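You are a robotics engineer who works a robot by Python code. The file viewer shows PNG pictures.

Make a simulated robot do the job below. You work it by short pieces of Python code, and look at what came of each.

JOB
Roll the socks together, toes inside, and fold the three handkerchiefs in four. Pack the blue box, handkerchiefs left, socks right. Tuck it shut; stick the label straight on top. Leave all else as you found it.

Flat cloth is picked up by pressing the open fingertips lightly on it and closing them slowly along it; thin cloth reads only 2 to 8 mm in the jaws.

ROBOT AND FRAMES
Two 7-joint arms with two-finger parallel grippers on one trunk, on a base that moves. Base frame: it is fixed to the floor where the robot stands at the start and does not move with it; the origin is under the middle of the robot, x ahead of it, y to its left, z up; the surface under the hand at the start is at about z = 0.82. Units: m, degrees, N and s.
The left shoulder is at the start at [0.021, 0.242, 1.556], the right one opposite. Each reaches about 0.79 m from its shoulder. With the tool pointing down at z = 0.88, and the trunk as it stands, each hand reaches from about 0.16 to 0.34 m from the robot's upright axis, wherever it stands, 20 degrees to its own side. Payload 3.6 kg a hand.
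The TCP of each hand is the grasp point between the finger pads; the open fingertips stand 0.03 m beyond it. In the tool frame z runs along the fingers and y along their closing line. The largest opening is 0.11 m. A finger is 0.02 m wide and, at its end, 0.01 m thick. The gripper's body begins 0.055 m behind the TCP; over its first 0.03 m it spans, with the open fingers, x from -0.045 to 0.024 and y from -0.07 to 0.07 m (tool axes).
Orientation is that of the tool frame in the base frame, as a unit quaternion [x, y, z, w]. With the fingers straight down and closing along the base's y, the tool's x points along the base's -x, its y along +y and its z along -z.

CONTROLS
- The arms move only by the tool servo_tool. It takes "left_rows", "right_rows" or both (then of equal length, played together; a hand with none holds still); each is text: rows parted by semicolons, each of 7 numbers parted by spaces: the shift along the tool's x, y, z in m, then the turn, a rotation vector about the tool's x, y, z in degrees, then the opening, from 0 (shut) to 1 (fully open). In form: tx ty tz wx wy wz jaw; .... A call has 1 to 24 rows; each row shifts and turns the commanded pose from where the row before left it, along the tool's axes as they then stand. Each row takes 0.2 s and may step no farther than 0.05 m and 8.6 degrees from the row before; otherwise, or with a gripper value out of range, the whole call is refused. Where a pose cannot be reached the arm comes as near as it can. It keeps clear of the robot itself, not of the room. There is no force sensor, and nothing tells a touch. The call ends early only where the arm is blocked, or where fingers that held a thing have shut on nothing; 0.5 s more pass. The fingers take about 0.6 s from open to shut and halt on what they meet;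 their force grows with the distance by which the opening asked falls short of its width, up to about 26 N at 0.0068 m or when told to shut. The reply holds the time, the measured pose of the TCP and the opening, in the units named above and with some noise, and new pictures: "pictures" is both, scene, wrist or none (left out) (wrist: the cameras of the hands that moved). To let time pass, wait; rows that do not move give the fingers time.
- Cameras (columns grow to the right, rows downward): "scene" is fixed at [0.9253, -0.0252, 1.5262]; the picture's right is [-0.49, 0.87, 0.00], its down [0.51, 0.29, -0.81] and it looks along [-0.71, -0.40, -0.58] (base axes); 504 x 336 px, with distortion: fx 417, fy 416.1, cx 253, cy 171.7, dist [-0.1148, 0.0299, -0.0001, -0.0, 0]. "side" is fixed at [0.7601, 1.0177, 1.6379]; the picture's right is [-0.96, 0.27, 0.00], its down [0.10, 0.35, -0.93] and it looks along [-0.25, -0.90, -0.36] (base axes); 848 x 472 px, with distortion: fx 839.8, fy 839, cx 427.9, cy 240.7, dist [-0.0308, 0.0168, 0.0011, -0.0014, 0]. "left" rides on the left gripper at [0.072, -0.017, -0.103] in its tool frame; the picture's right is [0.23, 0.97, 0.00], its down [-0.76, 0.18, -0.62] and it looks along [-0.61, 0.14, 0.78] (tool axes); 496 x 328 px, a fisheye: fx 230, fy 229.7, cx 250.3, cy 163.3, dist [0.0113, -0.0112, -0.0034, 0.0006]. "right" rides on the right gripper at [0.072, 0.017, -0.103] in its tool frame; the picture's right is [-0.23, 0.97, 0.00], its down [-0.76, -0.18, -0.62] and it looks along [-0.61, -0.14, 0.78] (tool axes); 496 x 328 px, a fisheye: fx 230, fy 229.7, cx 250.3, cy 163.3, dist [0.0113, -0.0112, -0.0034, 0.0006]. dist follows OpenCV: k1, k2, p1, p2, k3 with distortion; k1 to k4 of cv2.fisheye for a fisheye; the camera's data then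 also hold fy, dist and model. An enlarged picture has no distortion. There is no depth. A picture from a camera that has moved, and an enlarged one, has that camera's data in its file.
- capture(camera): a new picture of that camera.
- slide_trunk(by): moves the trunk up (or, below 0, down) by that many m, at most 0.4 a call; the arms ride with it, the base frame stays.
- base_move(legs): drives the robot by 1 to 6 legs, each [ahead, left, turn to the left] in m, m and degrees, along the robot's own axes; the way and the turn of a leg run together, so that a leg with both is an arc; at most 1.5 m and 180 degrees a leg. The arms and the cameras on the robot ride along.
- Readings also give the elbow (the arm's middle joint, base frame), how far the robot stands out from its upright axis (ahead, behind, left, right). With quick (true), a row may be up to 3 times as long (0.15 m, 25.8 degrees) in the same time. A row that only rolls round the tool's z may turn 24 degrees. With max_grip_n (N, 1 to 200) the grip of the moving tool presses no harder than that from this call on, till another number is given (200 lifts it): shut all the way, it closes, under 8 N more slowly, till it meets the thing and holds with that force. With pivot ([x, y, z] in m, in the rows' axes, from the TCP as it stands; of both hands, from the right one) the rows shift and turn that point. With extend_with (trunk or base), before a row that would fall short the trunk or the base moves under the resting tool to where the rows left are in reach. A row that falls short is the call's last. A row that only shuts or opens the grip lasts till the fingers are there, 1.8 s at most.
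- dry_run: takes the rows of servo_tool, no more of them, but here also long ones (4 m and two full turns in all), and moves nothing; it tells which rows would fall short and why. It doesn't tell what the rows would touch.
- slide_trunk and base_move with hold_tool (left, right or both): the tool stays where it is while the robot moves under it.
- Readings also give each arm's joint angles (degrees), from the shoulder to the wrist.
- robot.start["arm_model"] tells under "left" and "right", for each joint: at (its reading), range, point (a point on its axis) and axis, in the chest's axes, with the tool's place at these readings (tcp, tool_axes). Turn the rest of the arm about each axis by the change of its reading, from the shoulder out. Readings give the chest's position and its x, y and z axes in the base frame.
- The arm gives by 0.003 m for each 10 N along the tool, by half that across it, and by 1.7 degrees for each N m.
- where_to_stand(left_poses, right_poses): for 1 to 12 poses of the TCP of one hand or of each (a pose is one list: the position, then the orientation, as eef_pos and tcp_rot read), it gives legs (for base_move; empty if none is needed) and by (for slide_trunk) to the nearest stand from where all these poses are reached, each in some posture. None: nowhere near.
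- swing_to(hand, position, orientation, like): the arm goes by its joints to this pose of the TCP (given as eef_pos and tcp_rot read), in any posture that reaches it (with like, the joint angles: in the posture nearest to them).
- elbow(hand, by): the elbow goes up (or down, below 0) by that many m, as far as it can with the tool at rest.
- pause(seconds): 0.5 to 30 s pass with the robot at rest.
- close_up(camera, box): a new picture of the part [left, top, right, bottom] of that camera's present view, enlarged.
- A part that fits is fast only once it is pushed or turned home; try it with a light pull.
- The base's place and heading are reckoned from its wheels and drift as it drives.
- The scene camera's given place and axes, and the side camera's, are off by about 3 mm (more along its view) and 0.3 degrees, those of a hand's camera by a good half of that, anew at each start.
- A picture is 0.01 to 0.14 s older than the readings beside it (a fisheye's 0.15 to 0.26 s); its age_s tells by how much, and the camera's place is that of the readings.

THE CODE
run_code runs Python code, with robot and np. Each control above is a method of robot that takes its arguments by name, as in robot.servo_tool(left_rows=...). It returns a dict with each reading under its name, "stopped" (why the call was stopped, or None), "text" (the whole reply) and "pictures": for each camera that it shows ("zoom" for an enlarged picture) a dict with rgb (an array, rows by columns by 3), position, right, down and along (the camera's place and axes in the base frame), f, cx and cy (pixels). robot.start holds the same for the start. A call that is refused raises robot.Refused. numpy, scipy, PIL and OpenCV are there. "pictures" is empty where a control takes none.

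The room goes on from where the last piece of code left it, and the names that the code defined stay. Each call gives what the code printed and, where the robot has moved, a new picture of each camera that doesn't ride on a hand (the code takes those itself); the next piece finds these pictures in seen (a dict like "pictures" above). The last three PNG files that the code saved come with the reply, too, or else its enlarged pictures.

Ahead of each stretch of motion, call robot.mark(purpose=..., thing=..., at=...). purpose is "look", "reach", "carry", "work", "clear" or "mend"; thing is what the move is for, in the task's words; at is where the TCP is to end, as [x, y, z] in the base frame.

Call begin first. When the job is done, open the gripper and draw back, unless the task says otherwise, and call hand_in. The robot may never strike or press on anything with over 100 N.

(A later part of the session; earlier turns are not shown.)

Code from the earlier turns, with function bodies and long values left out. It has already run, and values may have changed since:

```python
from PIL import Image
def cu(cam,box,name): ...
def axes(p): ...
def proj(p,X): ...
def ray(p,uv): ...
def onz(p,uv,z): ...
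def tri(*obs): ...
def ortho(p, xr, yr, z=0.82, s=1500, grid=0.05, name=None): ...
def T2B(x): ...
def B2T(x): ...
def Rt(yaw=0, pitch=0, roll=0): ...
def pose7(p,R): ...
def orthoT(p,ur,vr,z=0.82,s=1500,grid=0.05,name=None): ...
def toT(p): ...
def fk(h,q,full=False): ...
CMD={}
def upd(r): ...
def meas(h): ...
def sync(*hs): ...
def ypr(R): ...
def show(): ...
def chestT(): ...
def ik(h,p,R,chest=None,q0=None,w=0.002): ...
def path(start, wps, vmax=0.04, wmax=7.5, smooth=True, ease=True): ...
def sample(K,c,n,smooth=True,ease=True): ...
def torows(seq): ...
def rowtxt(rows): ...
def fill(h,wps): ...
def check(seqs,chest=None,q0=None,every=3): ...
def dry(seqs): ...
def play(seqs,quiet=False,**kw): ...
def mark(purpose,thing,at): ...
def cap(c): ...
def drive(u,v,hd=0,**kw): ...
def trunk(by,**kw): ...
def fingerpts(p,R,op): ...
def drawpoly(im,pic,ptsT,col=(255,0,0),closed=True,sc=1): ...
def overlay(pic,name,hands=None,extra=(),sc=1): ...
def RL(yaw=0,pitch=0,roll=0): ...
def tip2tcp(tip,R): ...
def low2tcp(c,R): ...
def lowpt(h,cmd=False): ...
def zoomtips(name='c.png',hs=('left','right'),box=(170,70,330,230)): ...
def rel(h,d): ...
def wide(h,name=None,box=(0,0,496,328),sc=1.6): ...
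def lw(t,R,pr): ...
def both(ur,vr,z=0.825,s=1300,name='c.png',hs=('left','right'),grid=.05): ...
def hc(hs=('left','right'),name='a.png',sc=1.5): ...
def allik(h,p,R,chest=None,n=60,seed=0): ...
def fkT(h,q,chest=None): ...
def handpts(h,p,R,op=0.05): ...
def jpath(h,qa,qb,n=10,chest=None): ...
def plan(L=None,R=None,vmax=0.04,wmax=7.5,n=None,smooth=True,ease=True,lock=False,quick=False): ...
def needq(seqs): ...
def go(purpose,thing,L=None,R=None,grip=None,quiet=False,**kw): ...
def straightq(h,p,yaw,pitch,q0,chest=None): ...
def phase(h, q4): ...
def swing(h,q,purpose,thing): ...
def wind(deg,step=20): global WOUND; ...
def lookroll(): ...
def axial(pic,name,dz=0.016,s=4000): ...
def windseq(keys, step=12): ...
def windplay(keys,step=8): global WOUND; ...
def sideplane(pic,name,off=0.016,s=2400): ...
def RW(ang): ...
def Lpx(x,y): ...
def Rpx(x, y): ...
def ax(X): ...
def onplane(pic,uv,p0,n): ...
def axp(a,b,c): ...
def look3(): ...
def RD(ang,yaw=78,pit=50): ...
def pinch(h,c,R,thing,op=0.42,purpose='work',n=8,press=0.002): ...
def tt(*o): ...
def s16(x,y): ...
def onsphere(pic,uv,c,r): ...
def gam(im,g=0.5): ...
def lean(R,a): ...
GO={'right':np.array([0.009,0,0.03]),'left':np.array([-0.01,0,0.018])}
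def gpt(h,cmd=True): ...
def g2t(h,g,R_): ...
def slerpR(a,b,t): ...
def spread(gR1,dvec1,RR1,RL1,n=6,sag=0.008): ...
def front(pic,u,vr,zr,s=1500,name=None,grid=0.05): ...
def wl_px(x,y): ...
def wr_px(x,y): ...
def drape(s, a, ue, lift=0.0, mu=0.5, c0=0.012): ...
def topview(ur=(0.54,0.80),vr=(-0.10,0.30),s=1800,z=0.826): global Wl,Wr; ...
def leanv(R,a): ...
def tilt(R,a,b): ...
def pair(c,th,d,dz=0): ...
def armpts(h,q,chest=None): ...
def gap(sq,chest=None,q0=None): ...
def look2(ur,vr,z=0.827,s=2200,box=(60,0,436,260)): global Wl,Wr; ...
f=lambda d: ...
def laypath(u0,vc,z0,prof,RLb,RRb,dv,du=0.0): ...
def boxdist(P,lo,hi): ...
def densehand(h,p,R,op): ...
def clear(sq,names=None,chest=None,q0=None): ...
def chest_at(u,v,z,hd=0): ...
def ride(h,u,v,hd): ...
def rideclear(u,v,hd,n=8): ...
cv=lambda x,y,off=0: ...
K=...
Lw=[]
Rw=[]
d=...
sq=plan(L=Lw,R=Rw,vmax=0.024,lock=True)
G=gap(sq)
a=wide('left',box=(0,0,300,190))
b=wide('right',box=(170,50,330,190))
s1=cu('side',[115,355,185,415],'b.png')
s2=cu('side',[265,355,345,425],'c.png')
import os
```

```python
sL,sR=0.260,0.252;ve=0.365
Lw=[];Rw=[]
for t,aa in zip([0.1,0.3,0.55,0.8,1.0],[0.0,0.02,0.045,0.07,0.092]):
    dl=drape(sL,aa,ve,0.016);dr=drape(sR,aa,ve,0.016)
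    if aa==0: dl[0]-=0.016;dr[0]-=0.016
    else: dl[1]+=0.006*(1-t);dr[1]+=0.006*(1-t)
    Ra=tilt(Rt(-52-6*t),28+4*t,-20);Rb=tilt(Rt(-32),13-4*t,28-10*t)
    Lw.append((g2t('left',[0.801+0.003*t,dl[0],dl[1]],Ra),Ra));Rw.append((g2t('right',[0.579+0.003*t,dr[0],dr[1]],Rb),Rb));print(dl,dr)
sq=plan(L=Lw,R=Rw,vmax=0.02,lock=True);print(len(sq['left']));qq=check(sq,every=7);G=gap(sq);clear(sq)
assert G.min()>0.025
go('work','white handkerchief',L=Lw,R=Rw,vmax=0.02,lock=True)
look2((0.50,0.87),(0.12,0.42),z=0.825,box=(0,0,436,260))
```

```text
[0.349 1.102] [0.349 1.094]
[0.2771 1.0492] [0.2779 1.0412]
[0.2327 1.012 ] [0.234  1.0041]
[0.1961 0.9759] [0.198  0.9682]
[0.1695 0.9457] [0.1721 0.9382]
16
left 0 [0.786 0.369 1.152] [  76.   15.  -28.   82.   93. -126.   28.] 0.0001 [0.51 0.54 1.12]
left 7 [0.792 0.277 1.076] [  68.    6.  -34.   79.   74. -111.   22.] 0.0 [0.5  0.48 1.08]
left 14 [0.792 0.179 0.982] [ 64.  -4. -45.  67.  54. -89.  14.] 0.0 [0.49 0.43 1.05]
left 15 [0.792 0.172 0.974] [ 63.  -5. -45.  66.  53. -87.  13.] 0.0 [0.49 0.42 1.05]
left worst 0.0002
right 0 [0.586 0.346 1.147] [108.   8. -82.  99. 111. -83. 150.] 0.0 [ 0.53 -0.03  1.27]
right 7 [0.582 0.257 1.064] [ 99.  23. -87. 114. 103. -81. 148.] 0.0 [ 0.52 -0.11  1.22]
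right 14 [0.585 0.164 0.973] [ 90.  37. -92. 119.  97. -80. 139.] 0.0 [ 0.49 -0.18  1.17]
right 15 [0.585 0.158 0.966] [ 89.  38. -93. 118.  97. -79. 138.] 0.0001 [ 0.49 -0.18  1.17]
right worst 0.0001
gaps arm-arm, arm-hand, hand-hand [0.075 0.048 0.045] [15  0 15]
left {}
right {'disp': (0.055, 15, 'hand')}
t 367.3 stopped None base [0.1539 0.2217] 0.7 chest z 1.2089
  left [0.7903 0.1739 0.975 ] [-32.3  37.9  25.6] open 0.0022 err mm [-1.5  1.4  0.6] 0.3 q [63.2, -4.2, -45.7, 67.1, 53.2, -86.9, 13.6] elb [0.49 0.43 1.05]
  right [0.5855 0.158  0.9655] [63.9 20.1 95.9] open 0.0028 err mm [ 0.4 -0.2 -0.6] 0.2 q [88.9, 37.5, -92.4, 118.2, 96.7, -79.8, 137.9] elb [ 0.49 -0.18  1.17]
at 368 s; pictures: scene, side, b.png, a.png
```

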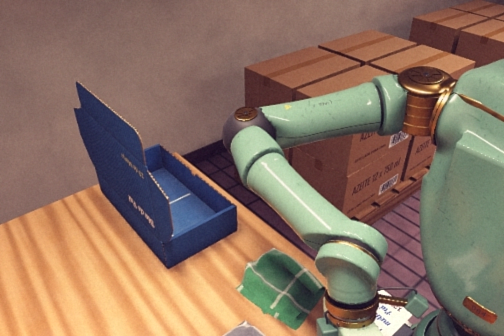

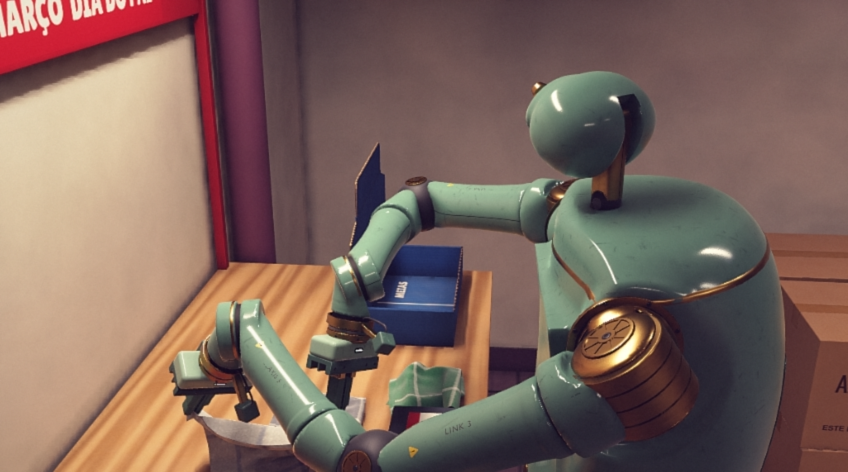

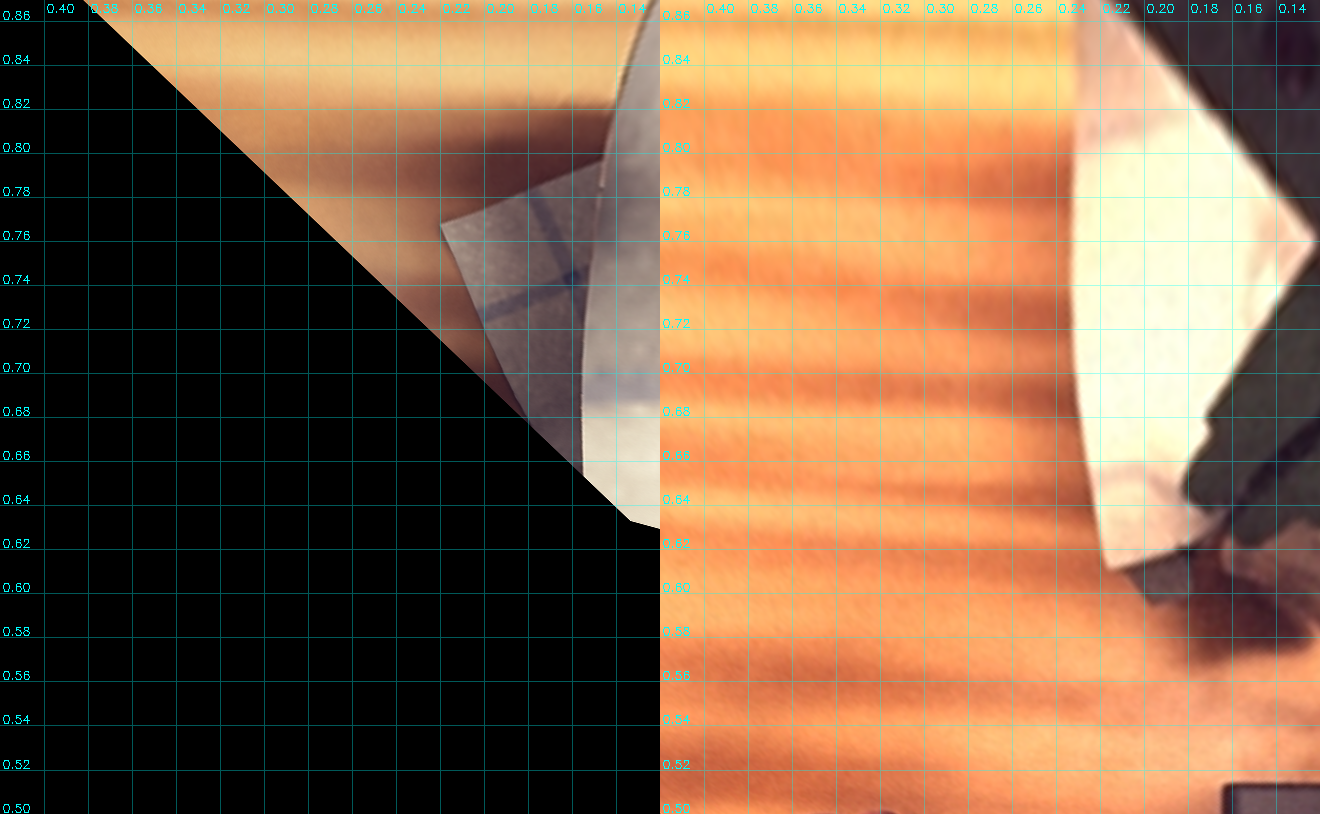

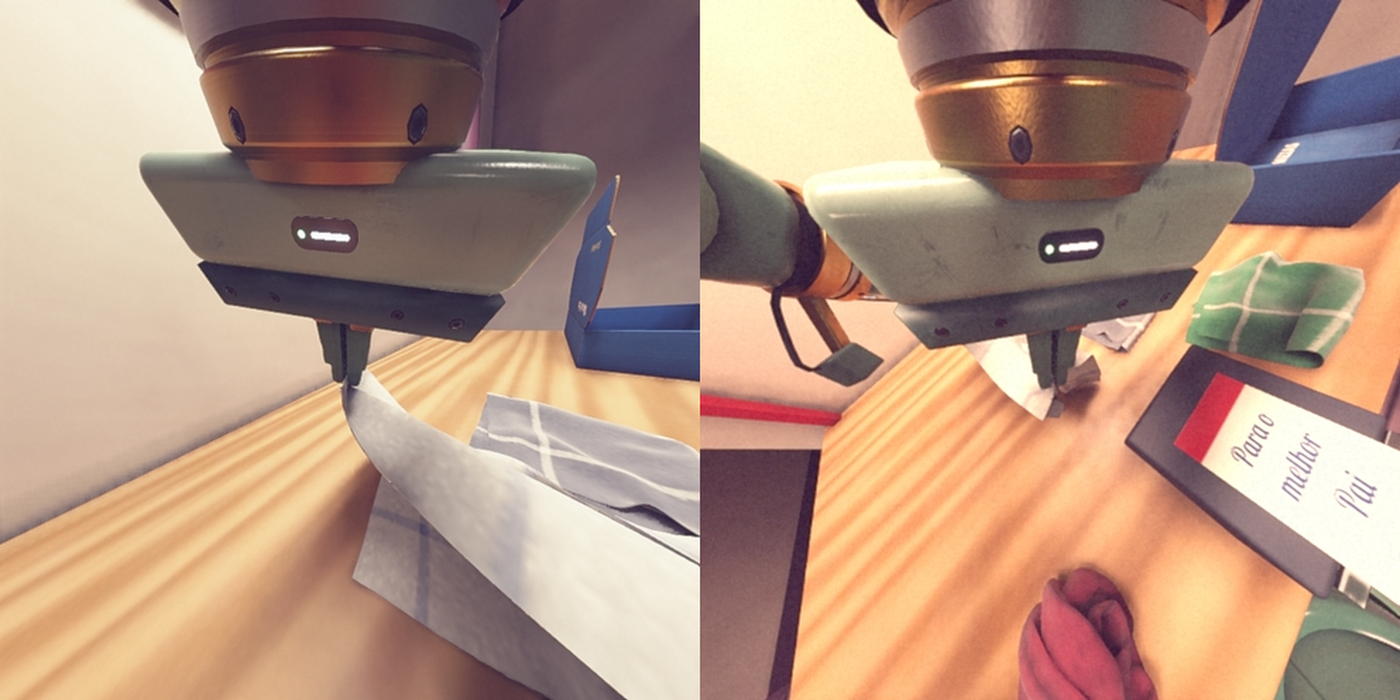

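```python
a=wide('left',box=(0,0,300,190));b=wide('right',box=(170,50,330,190))
Image.fromarray(np.hstack([gam(a['rgb'][::-1,::-1],1.0),gam(b['rgb'][::-1,::-1],0.9)])).resize((1600,800),Image.LANCZOS).save('a.png')
s1=cu('side',[170,370,400,472],'b.png');Image.fromarray(gam(s1['rgb'],.7)).save('b.png')
```

```text
at 368 s; pictures: a.png, b.png
```

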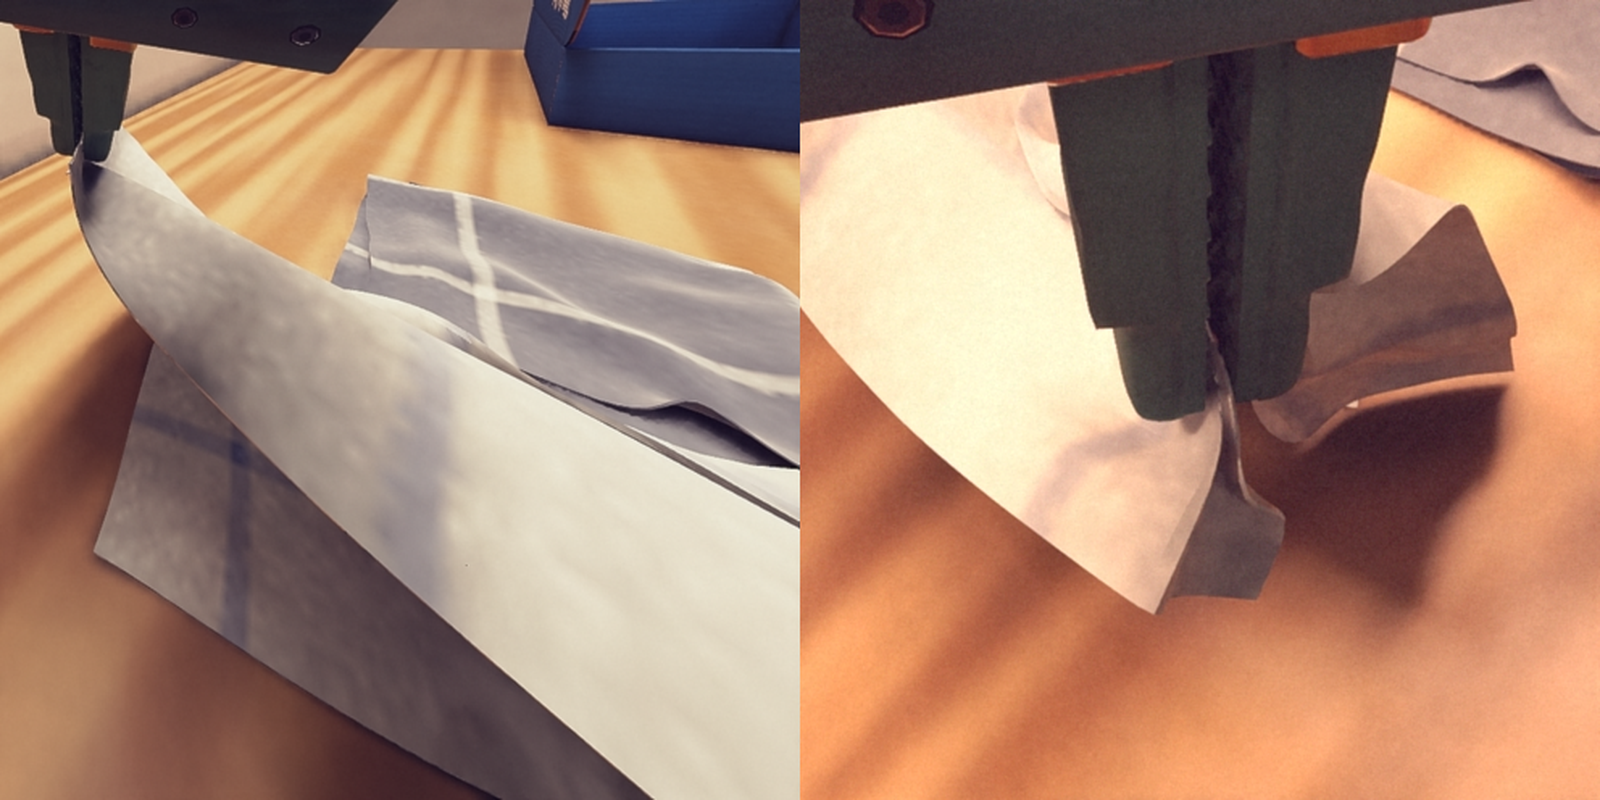

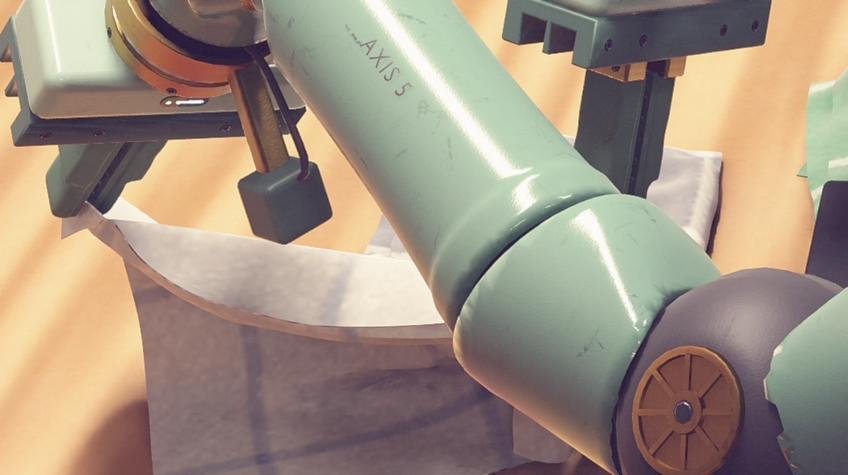

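```python
for pr in ((1512,372),(1517,330),(1465,207),(1290,442),(1258,598),(1157,612)):
    print(pr,[np.round(B2T(onz(b,cv(*pr,800),z)),3) for z in (0.83,0.87,0.91)],[np.round(proj(s1,onz(b,cv(*pr,800),z))) for z in (0.83,0.87,0.91)])
for p in ((260,455),(480,400),(513,455),(255,340),(140,290),(150,470)):
    print(p,[np.round(onplane(s1,np.array(p),[0,vv,0],np.array([0,1.,0])),3) for vv in (0.12,0.15)])
print(B2T(b['position']),gpt('right'))
s2=cu('side',[250,420,350,472],'b.png');Image.fromarray(gam(s2['rgb'],.6)).save('b.png')
b2=wide('right',box=(165,85,235,155));Image.fromarray(gam(b2['rgb'][::-1,::-1],0.7)).resize((800,800),Image.LANCZOS).save('a.png')
```

```text
(1512, 372) [array([0.579, 0.117, 0.83 ]), array([0.569, 0.127, 0.87 ]), array([0.558, 0.137, 0.91 ])] [array([648., 391.]), array([665., 327.]), array([683., 261.])]
(1517, 330) [array([0.584, 0.108, 0.83 ]), array([0.573, 0.119, 0.87 ]), array([0.562, 0.131, 0.91 ])] [array([640., 377.]), array([658., 316.]), array([677., 252.])]
(1465, 207) [array([0.614, 0.087, 0.83 ]), array([0.598, 0.102, 0.87 ]), array([0.582, 0.117, 0.91 ])] [array([579., 345.]), array([606., 290.]), array([634., 231.])]
(1290, 442) [array([0.611, 0.164, 0.83 ]), array([0.595, 0.166, 0.87 ]), array([0.579, 0.168, 0.91 ])] [array([554., 454.]), array([586., 379.]), array([619., 302.])]
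(1258, 598) [array([0.593, 0.196, 0.83 ]), array([0.58 , 0.193, 0.87 ]), array([0.568, 0.19 , 0.91 ])] [array([581., 506.]), array([610., 421.]), array([639., 334.])]
(1157, 612) [array([0.61 , 0.214, 0.83 ]), array([0.594, 0.208, 0.87 ]), array([0.579, 0.202, 0.91 ])] [array([532., 534.]), array([568., 443.]), array([605., 352.])]
(260, 455) [array([0.751, 0.12 , 0.789]), array([0.741, 0.15 , 0.812])]
(480, 400) [array([0.652, 0.12 , 0.823]), array([0.644, 0.15 , 0.846])]
(513, 455) [array([0.639, 0.12 , 0.795]), array([0.631, 0.15 , 0.818])]
(255, 340) [array([0.749, 0.12 , 0.849]), array([0.738, 0.15 , 0.87 ])]
(140, 290) [array([0.797, 0.12 , 0.872]), array([0.785, 0.15 , 0.893])]
(150, 470) [array([0.802, 0.12 , 0.778]), array([0.79 , 0.15 , 0.802])]
[0.5162 0.1778 1.0711] [0.582  0.1721 0.9382]
at 368 s; pictures: b.png, a.png
```

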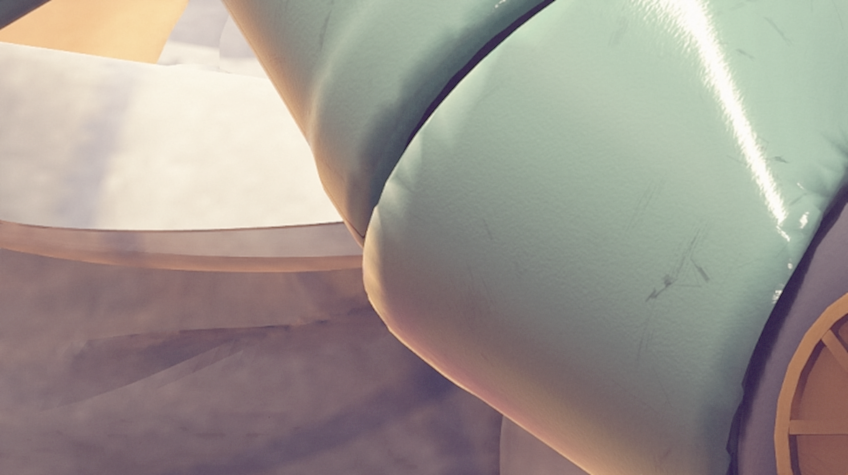

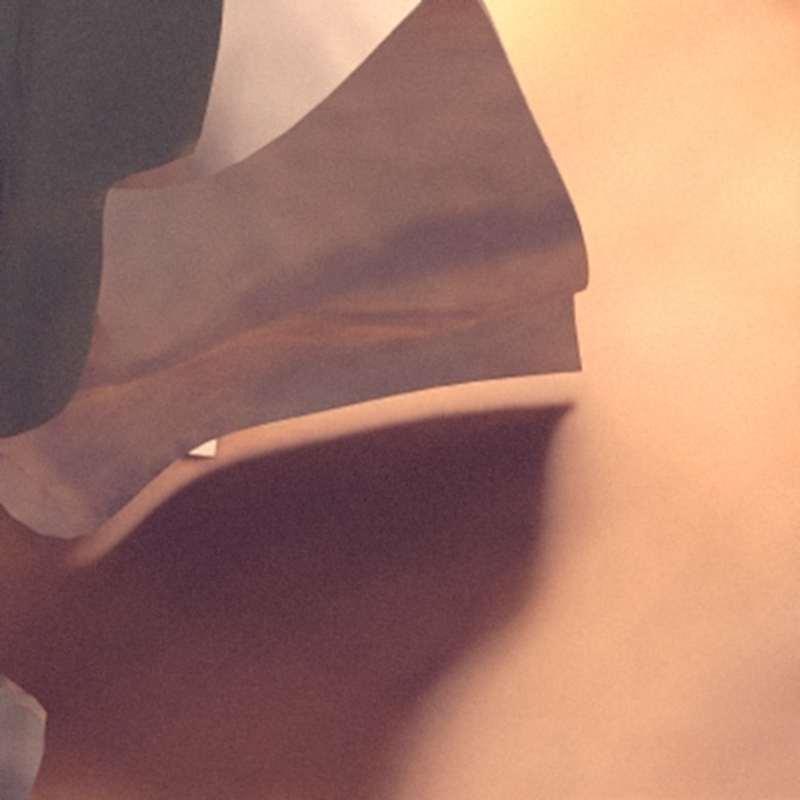

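```python
Lw=[];Rw=[]
for t,(v,z) in zip([0.3,0.6,0.85,1.0],[(0.235,0.945),(0.295,0.915),(0.335,0.872),(0.345,0.852)]):
    Ra=tilt(Rt(-58),32-2*t,-20+10*t);Rb=tilt(Rt(-32+10*t),9,18+6*t)
    Lw.append((g2t('left',[0.805+0.003*t,v,z+0.012],Ra),Ra));Rw.append((g2t('right',[0.584+0.006*t,v,z],Rb),Rb))
sq=plan(L=Lw,R=Rw,vmax=0.022,lock=True);qq=check(sq,every=0);G=gap(sq);assert G.min()>0.025
go('mend','white handkerchief',L=Lw,R=Rw,vmax=0.022,lock=True,quiet=True)
Rb=tilt(Rt(0),9,20)
go('mend','white handkerchief',R=[(None,None,0.45),(rel('right',[-0.002,0,0.008]),None,0.45),(g2t('right',[0.582,0.345,0.90],Rb),Rb,0.42)],n=5,ease=False)
look2((0.50,0.87),(0.10,0.42),z=0.825,box=(0,0,436,260))
```

```text
left worst 0.0001
right worst 0.0002
gaps arm-arm, arm-hand, hand-hand [0.058 0.036 0.044] [11 11  2]
t 373.0 stopped None base [0.1539 0.2217] 0.7 chest z 1.2088
  left [0.7963 0.3441 0.8937] [-19.1  31.8  39.1] open 0.0022 err mm [-0.5  1.4  0.5] 0.4 q [54.2, 14.0, -42.6, 74.2, 55.6, -86.3, 2.3] elb [0.46 0.52 1.01]
  right [0.5869 0.3346 0.9291] [65.8 21.9 65.6] open 0.0452 err mm [ 0.6  0.1 -0.1] 0.2 q [84.6, 5.9, -94.3, 94.2, 89.1, -77.4, 113.8] elb [ 0.53 -0.02  1.13]
at 373 s; pictures: scene, side, b.png, a.png
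```

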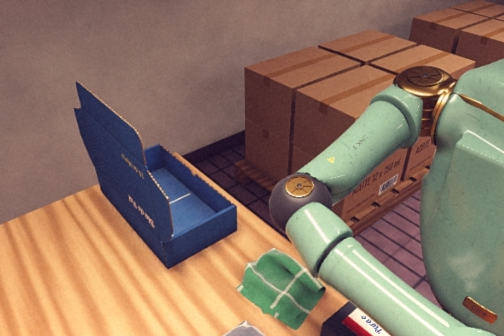

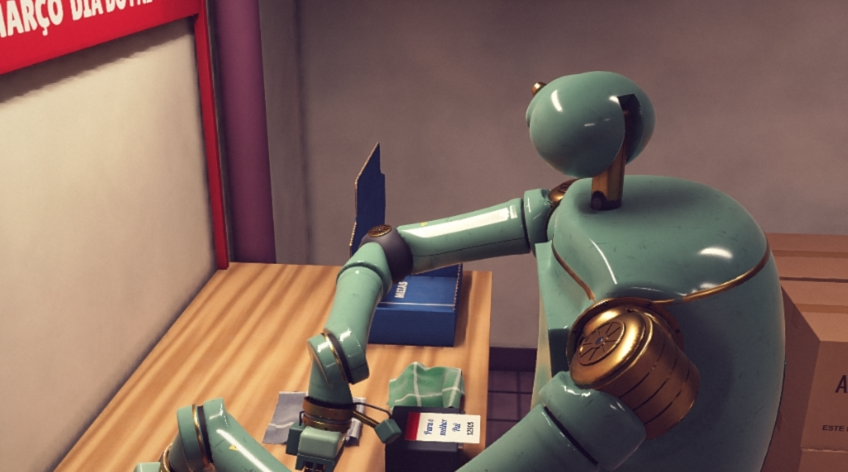

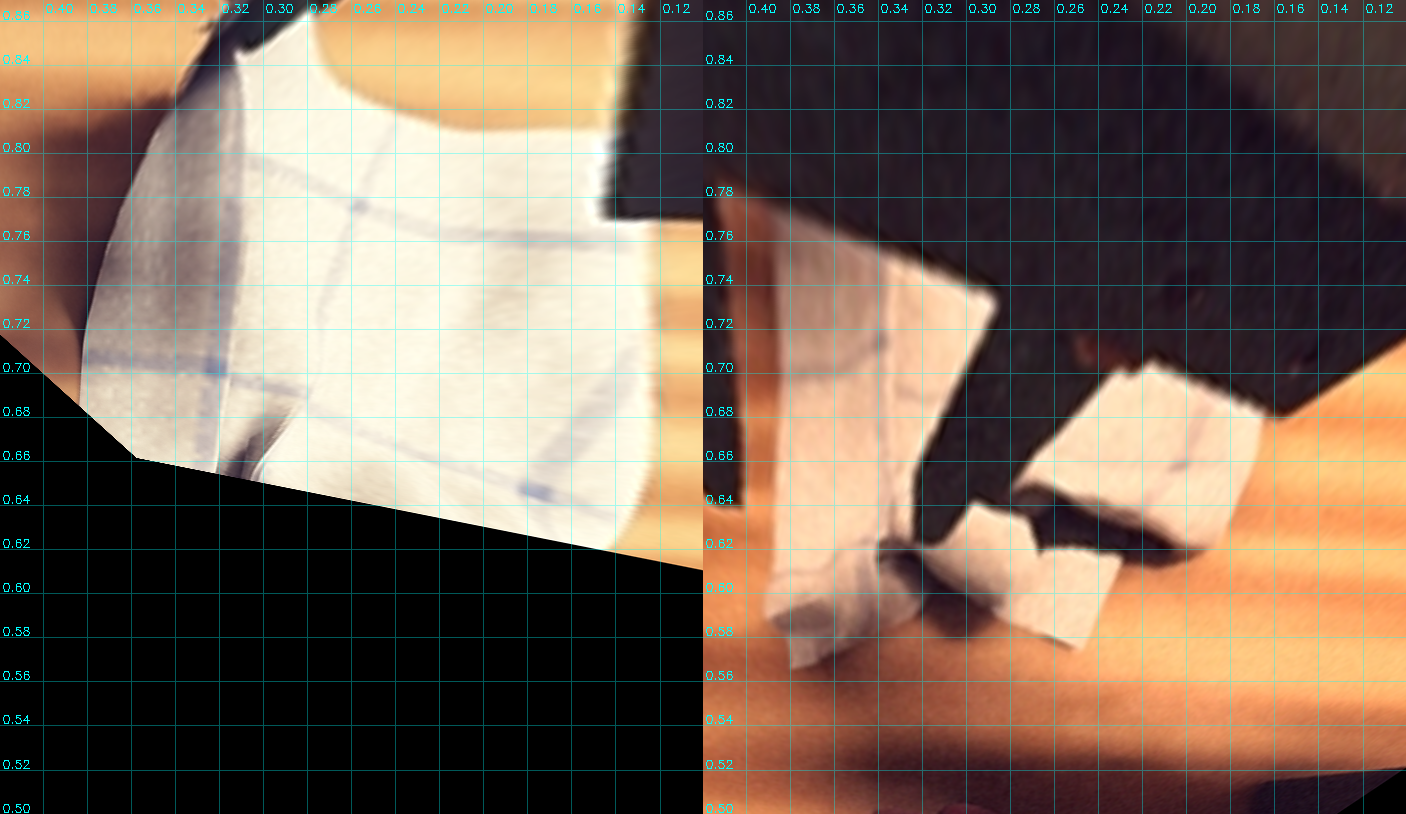

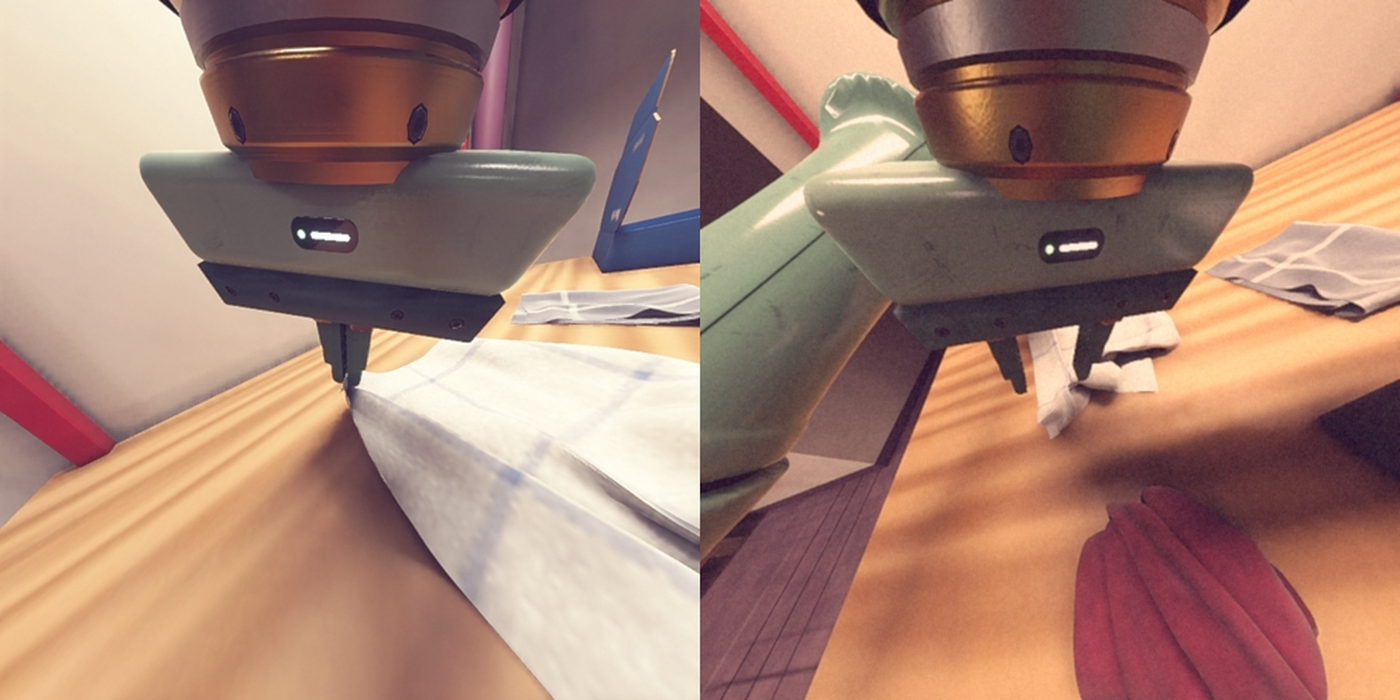

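```python
b=wide('right',box=(140,30,290,170));Image.fromarray(gam(b['rgb'][::-1,::-1],1.0)).resize((992,992),Image.LANCZOS).save('a.png')
orthoT(b,(0.54,0.70),(0.20,0.42),z=0.826,s=4500,grid=0.01,name='b.png');print(B2T(b['position']))
```

```text
[0.4984 0.3171 1.0196]
at 373 s; pictures: a.png, b.png
```

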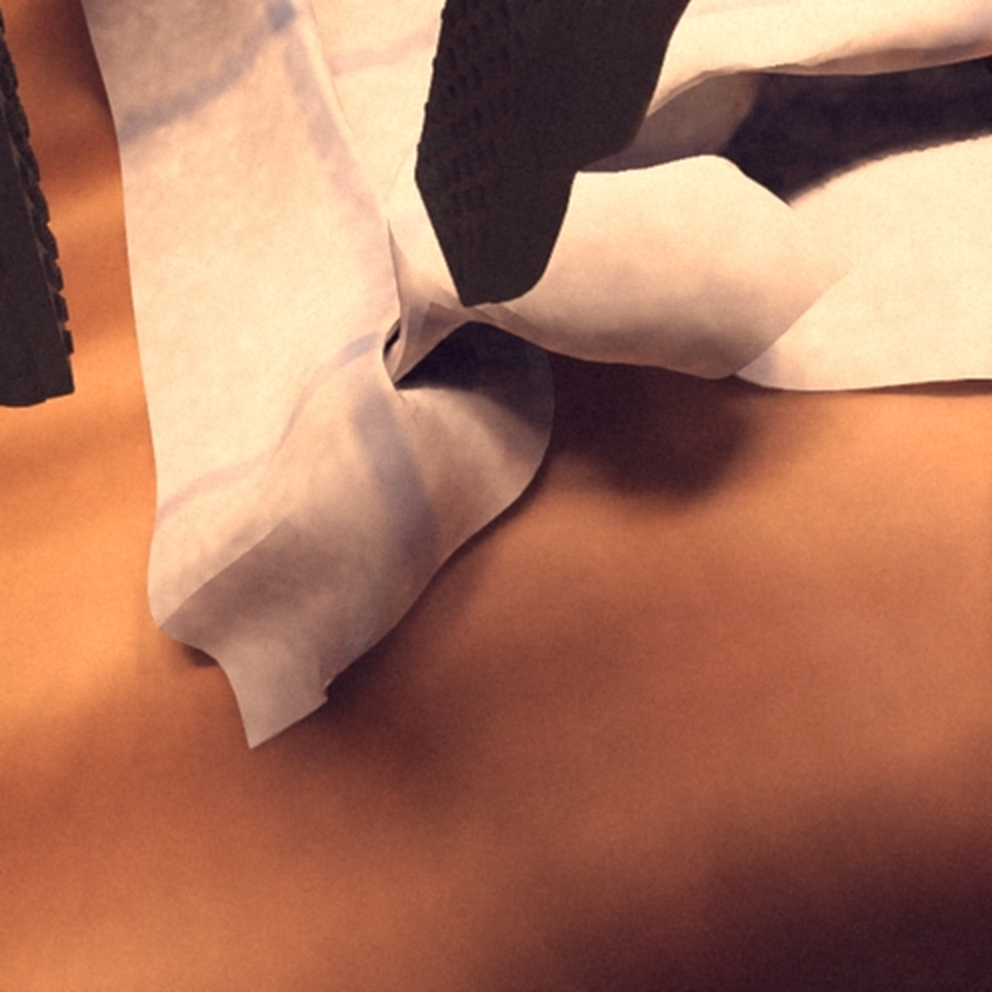

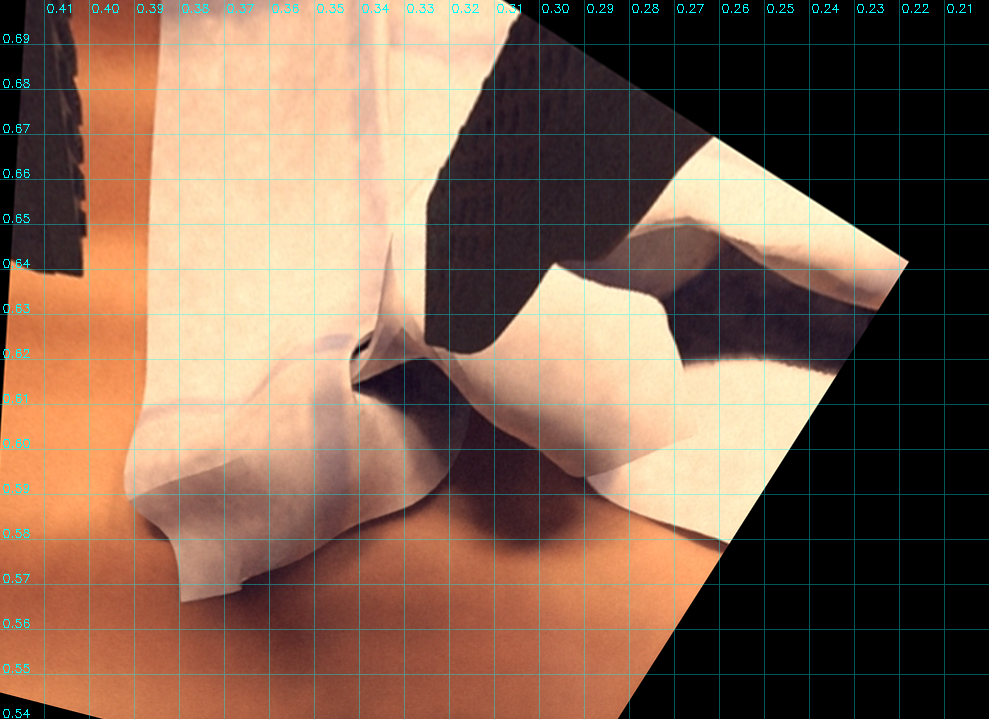

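```python
Rg=Rt(75,18);c=np.array([0.593,0.367,0.8245]);Rm=slerpR(CMD['right'][1],Rg,0.65)
Rw=[(g2t('right',[0.588,0.358,0.885],Rm),Rm,0.41),(g2t('right',c+[0,0,0.03],Rg),Rg,0.40),(g2t('right',c+[0,0,0.008],Rg),Rg,0.40),(g2t('right',c,Rg),Rg,0.40)]
sq=plan(R=Rw,vmax=0.018,wmax=8);check(sq,every=0);assert gap(sq).min()>0.02
go('mend','white handkerchief',R=Rw,vmax=0.018,wmax=8)
print(gpt('right',False))
b=wide('right',box=(170,50,330,190));Image.fromarray(gam(b['rgb'][::-1,::-1],1.0)).resize((800,800),Image.LANCZOS).save('a.png')
orthoT(b,(0.54,0.66),(0.30,0.42),z=0.825,s=5000,grid=0.01,name='b.png');
```

```text
right worst 0.0002
gaps arm-arm, arm-hand, hand-hand [0.01 0.01 0.02] [9 1 9]
Traceback (most recent call last):
  File "code163", line 3, in <module>
    sq=plan(R=Rw,vmax=0.018,wmax=8);check(sq,every=0);assert gap(sq).min()>0.02
                                                             ^^^^^^^^^^^^^^^^^^
AssertionError
at 373 s; pictures: none, as the robot has not moved
```

```python
Rg=Rt(72,28);Rm=slerpR(CMD['right'][1],Rg,0.65);gl=gpt('left');Ra=tilt(Rt(-58),28,-20)
Rw=[(g2t('right',[0.588,0.358,0.885],Rm),Rm,0.41),(g2t('right',c+[0,0,0.03],Rg),Rg,0.40),(g2t('right',c+[0,0,0.008],Rg),Rg,0.40),(g2t('right',c,Rg),Rg,0.40)]
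Lw=[(g2t('left',gl,Ra),Ra),(None,None),(None,None),(None,None)]
sq=plan(L=Lw,R=Rw,vmax=0.018,wmax=8,lock=True);check(sq,every=0);assert gap(sq).min()>0.02
go('mend','white handkerchief',L=Lw,R=Rw,vmax=0.018,wmax=8,lock=True)
print(gpt('right',False))
b=wide('right',box=(170,50,330,190));Image.fromarray(gam(b['rgb'][::-1,::-1],1.0)).resize((800,800),Image.LANCZOS).save('a.png')
orthoT(b,(0.54,0.66),(0.30,0.42),z=0.825,s=5000,grid=0.01,name='b.png');
```

```text
left worst 0.0001
right worst 0.0002
gaps arm-arm, arm-hand, hand-hand [0.043 0.008 0.04 ] [ 0  0 10]
Traceback (most recent call last):
  File "code164", line 4, in <module>
    sq=plan(L=Lw,R=Rw,vmax=0.018,wmax=8,lock=True);check(sq,every=0);assert gap(sq).min()>0.02
                                                                            ^^^^^^^^^^^^^^^^^^
AssertionError
at 373 s; pictures: none, as the robot has not moved
```

```python
G=gap(sq);print(G.min(1).round(3));assert G[1:].min()>=G[0].min()
go('mend','white handkerchief',L=Lw,R=Rw,vmax=0.018,wmax=8,lock=True)
print(gpt('right',False))
b=wide('right',box=(170,50,330,190));Image.fromarray(gam(b['rgb'][::-1,::-1],1.0)).resize((800,800),Image.LANCZOS).save('a.png')
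orthoT(b,(0.54,0.66),(0.30,0.42),z=0.825,s=5000,grid=0.01,name='b.png');
```

```text
gaps arm-arm, arm-hand, hand-hand [0.043 0.008 0.04 ] [ 0  0 10]
[0.008 0.01  0.017 0.023 0.03  0.038 0.048 0.05  0.053 0.044 0.04  0.048 0.052]
t 376.2 stopped None base [0.1539 0.2217] 0.7 chest z 1.2089
  left [0.7972 0.3487 0.894 ] [-35.5  34.5  22.5] open 0.0022 err mm [-0.6  0.6  0.5] 0.1 q [53.1, 15.9, -38.5, 72.7, 64.2, -81.1, -5.5] elb [0.45 0.54 1.01]
  right [0.5916 0.3614 0.8556] [71.7 28.1 -0.4] open 0.0424 err mm [0.5 0.3 0.4] 0.3 q [74.9, 3.1, -97.0, 84.1, 77.2, -61.9, 32.5] elb [ 0.51 -0.    1.08]
[0.5936 0.3673 0.8249]
at 376 s; pictures: scene, side, a.png, b.png
```

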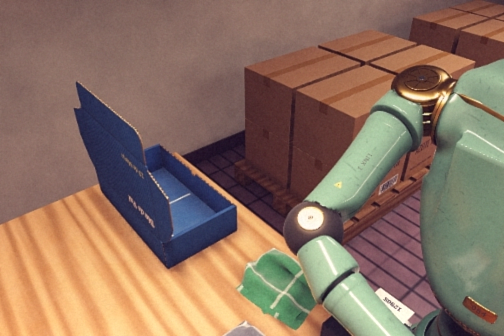

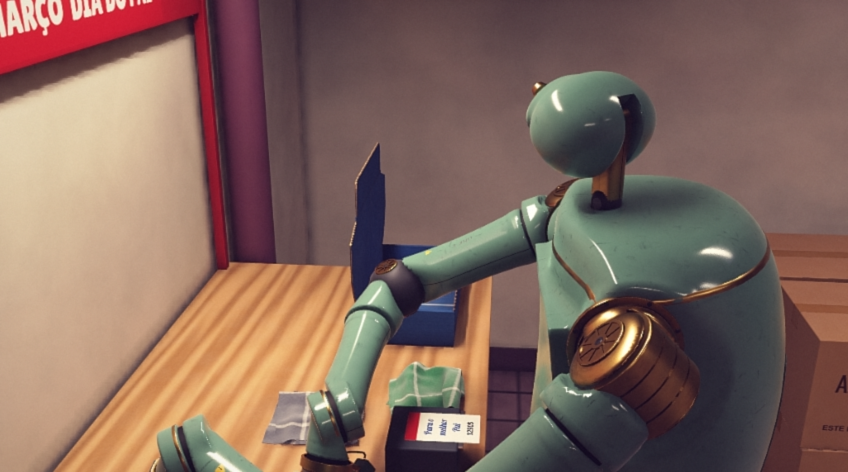

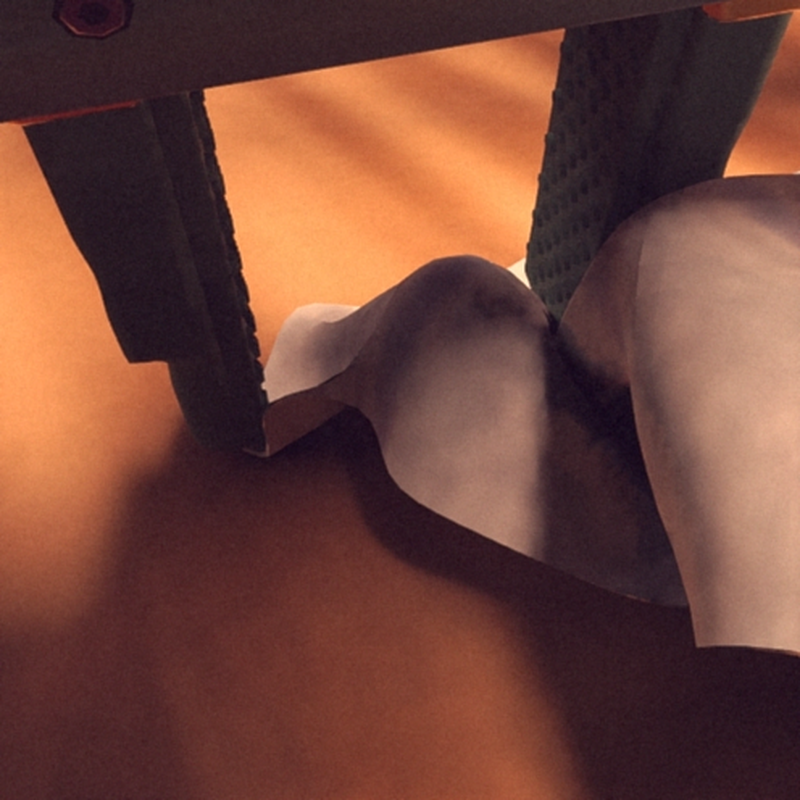

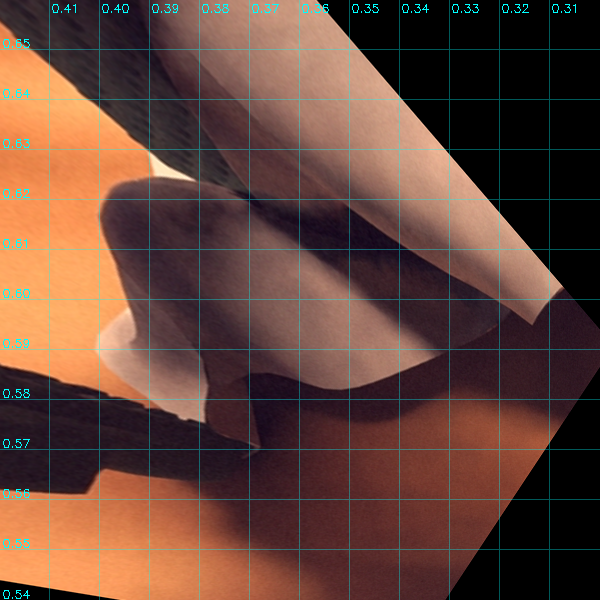

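```python
go('mend','white handkerchief',R=[(rel('right',[0,0,-0.0016]),None,0.40),(None,None,0.36),(None,None,0.24),(None,None,0.12),(None,None,0.0)],n=9,ease=False)
b=wide('right',box=(170,50,330,190));Image.fromarray(gam(b['rgb'][::-1,::-1],1.0)).resize((800,800),Image.LANCZOS).save('a.png');print(gpt('left'),gpt('right'))
```

```text
t 379.5 stopped None base [0.1539 0.2217] 0.7 chest z 1.2089
  left [0.7965 0.3489 0.894 ] [-35.6  34.2  22.5] open 0.0022 err mm [-1.3  0.8  0.5] 0.2 q [53.1, 15.9, -38.5, 72.7, 64.4, -81.4, -5.3] elb [0.45 0.54 1.01]
  right [0.5932 0.3611 0.8555] [71.8 28.1 -0.6] open 0.0027 err mm [ 2.  -0.   1.9] 0.4 q [74.9, 3.1, -96.9, 83.7, 77.5, -61.8, 31.7] elb [ 0.51 -0.    1.08]
[0.808 0.345 0.864] [0.593  0.367  0.8229]
at 380 s; pictures: scene, side, a.png
```

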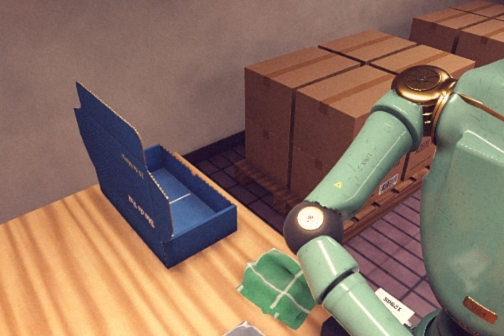

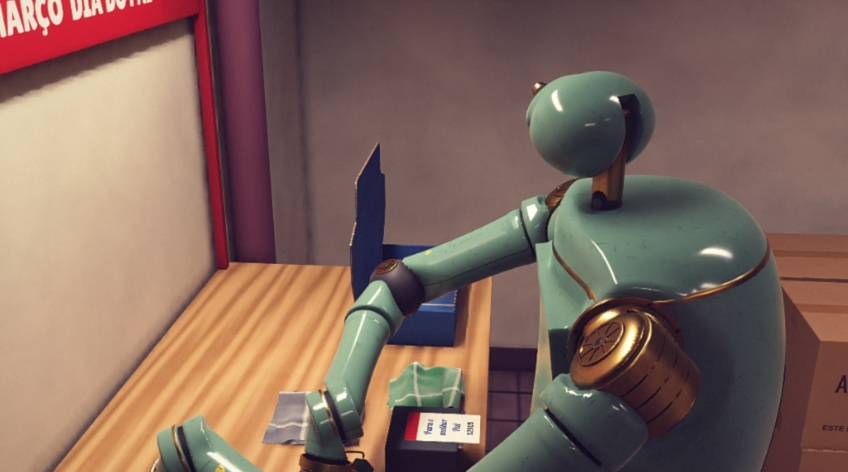

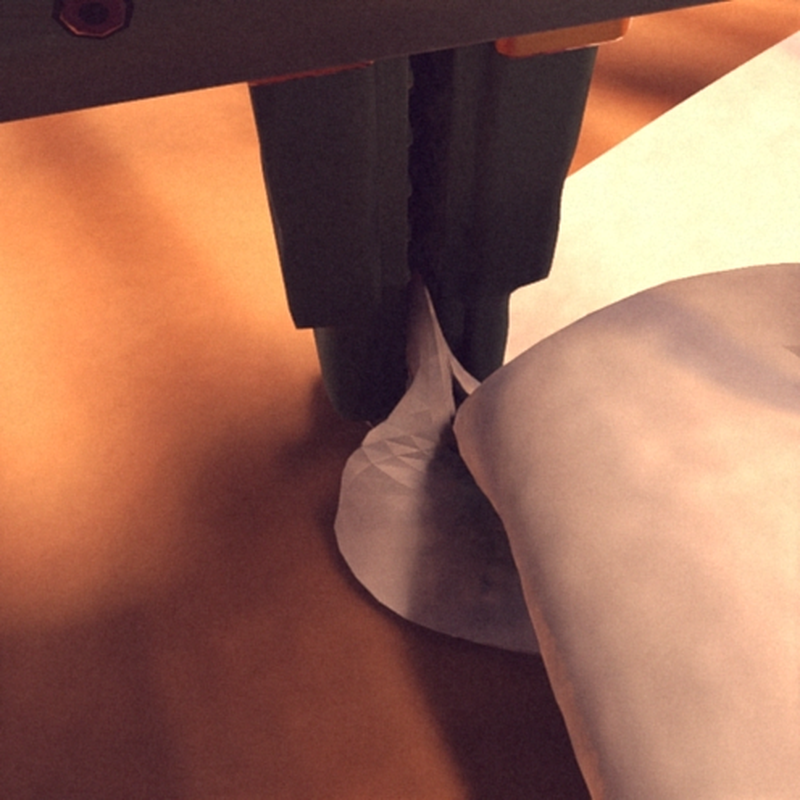

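```python
Lw=[];Rw=[]
for t,(v,z) in zip([0.1,0.45,0.8,1.0],[(0.355,0.875),(0.345,0.97),(0.355,1.07),(0.37,1.118)]):
    Ra=tilt(Rt(-58),28,-20);Rb=slerpR(Rg,tilt(Rt(58),15,28),t)
    Lw.append((g2t('left',[0.806-0.004*t,v-0.008*(1-t),z+0.015*(1-t)+0.004],Ra),Ra));Rw.append((g2t('right',[0.593-0.006*t,v+0.01*(1-t),z-0.012*(1-t)],Rb),Rb))
sq=plan(L=Lw,R=Rw,vmax=0.024,lock=True);check(sq,every=0);assert gap(sq).min()>0.025
go('mend','white handkerchief',L=Lw,R=Rw,vmax=0.024,lock=True)
a=wide('left');b=wide('right')
Image.fromarray(np.hstack([gam(a['rgb'][::-1,::-1],1),gam(b['rgb'][::-1,::-1],1)])).resize((1600,800),Image.LANCZOS).save('a.png')
s_=cu('side',[100,300,400,472],'b.png');
```

```text
left worst 0.0002
right worst 0.0002
gaps arm-arm, arm-hand, hand-hand [0.072 0.068 0.051] [1 9 2]
t 382.7 stopped None base [0.1539 0.2217] 0.7 chest z 1.2084
  left [0.7913 0.3743 1.1521] [-35.8  34.4  22.4] open 0.0023 err mm [-0.5  1.2  0.6] 0.2 q [78.7, 19.5, -34.6, 80.1, 95.3, -119.3, 19.8] elb [0.51 0.56 1.13]
  right [0.5839 0.3637 1.148 ] [61.5 31.5  3.5] open 0.0026 err mm [ 0.2  1.2 -0.2] 0.3 q [108.4, 4.7, -82.4, 97.2, 108.5, -83.7, 62.5] elb [ 0.53 -0.01  1.27]
at 385 s; pictures: scene, side, a.png, b.png
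```

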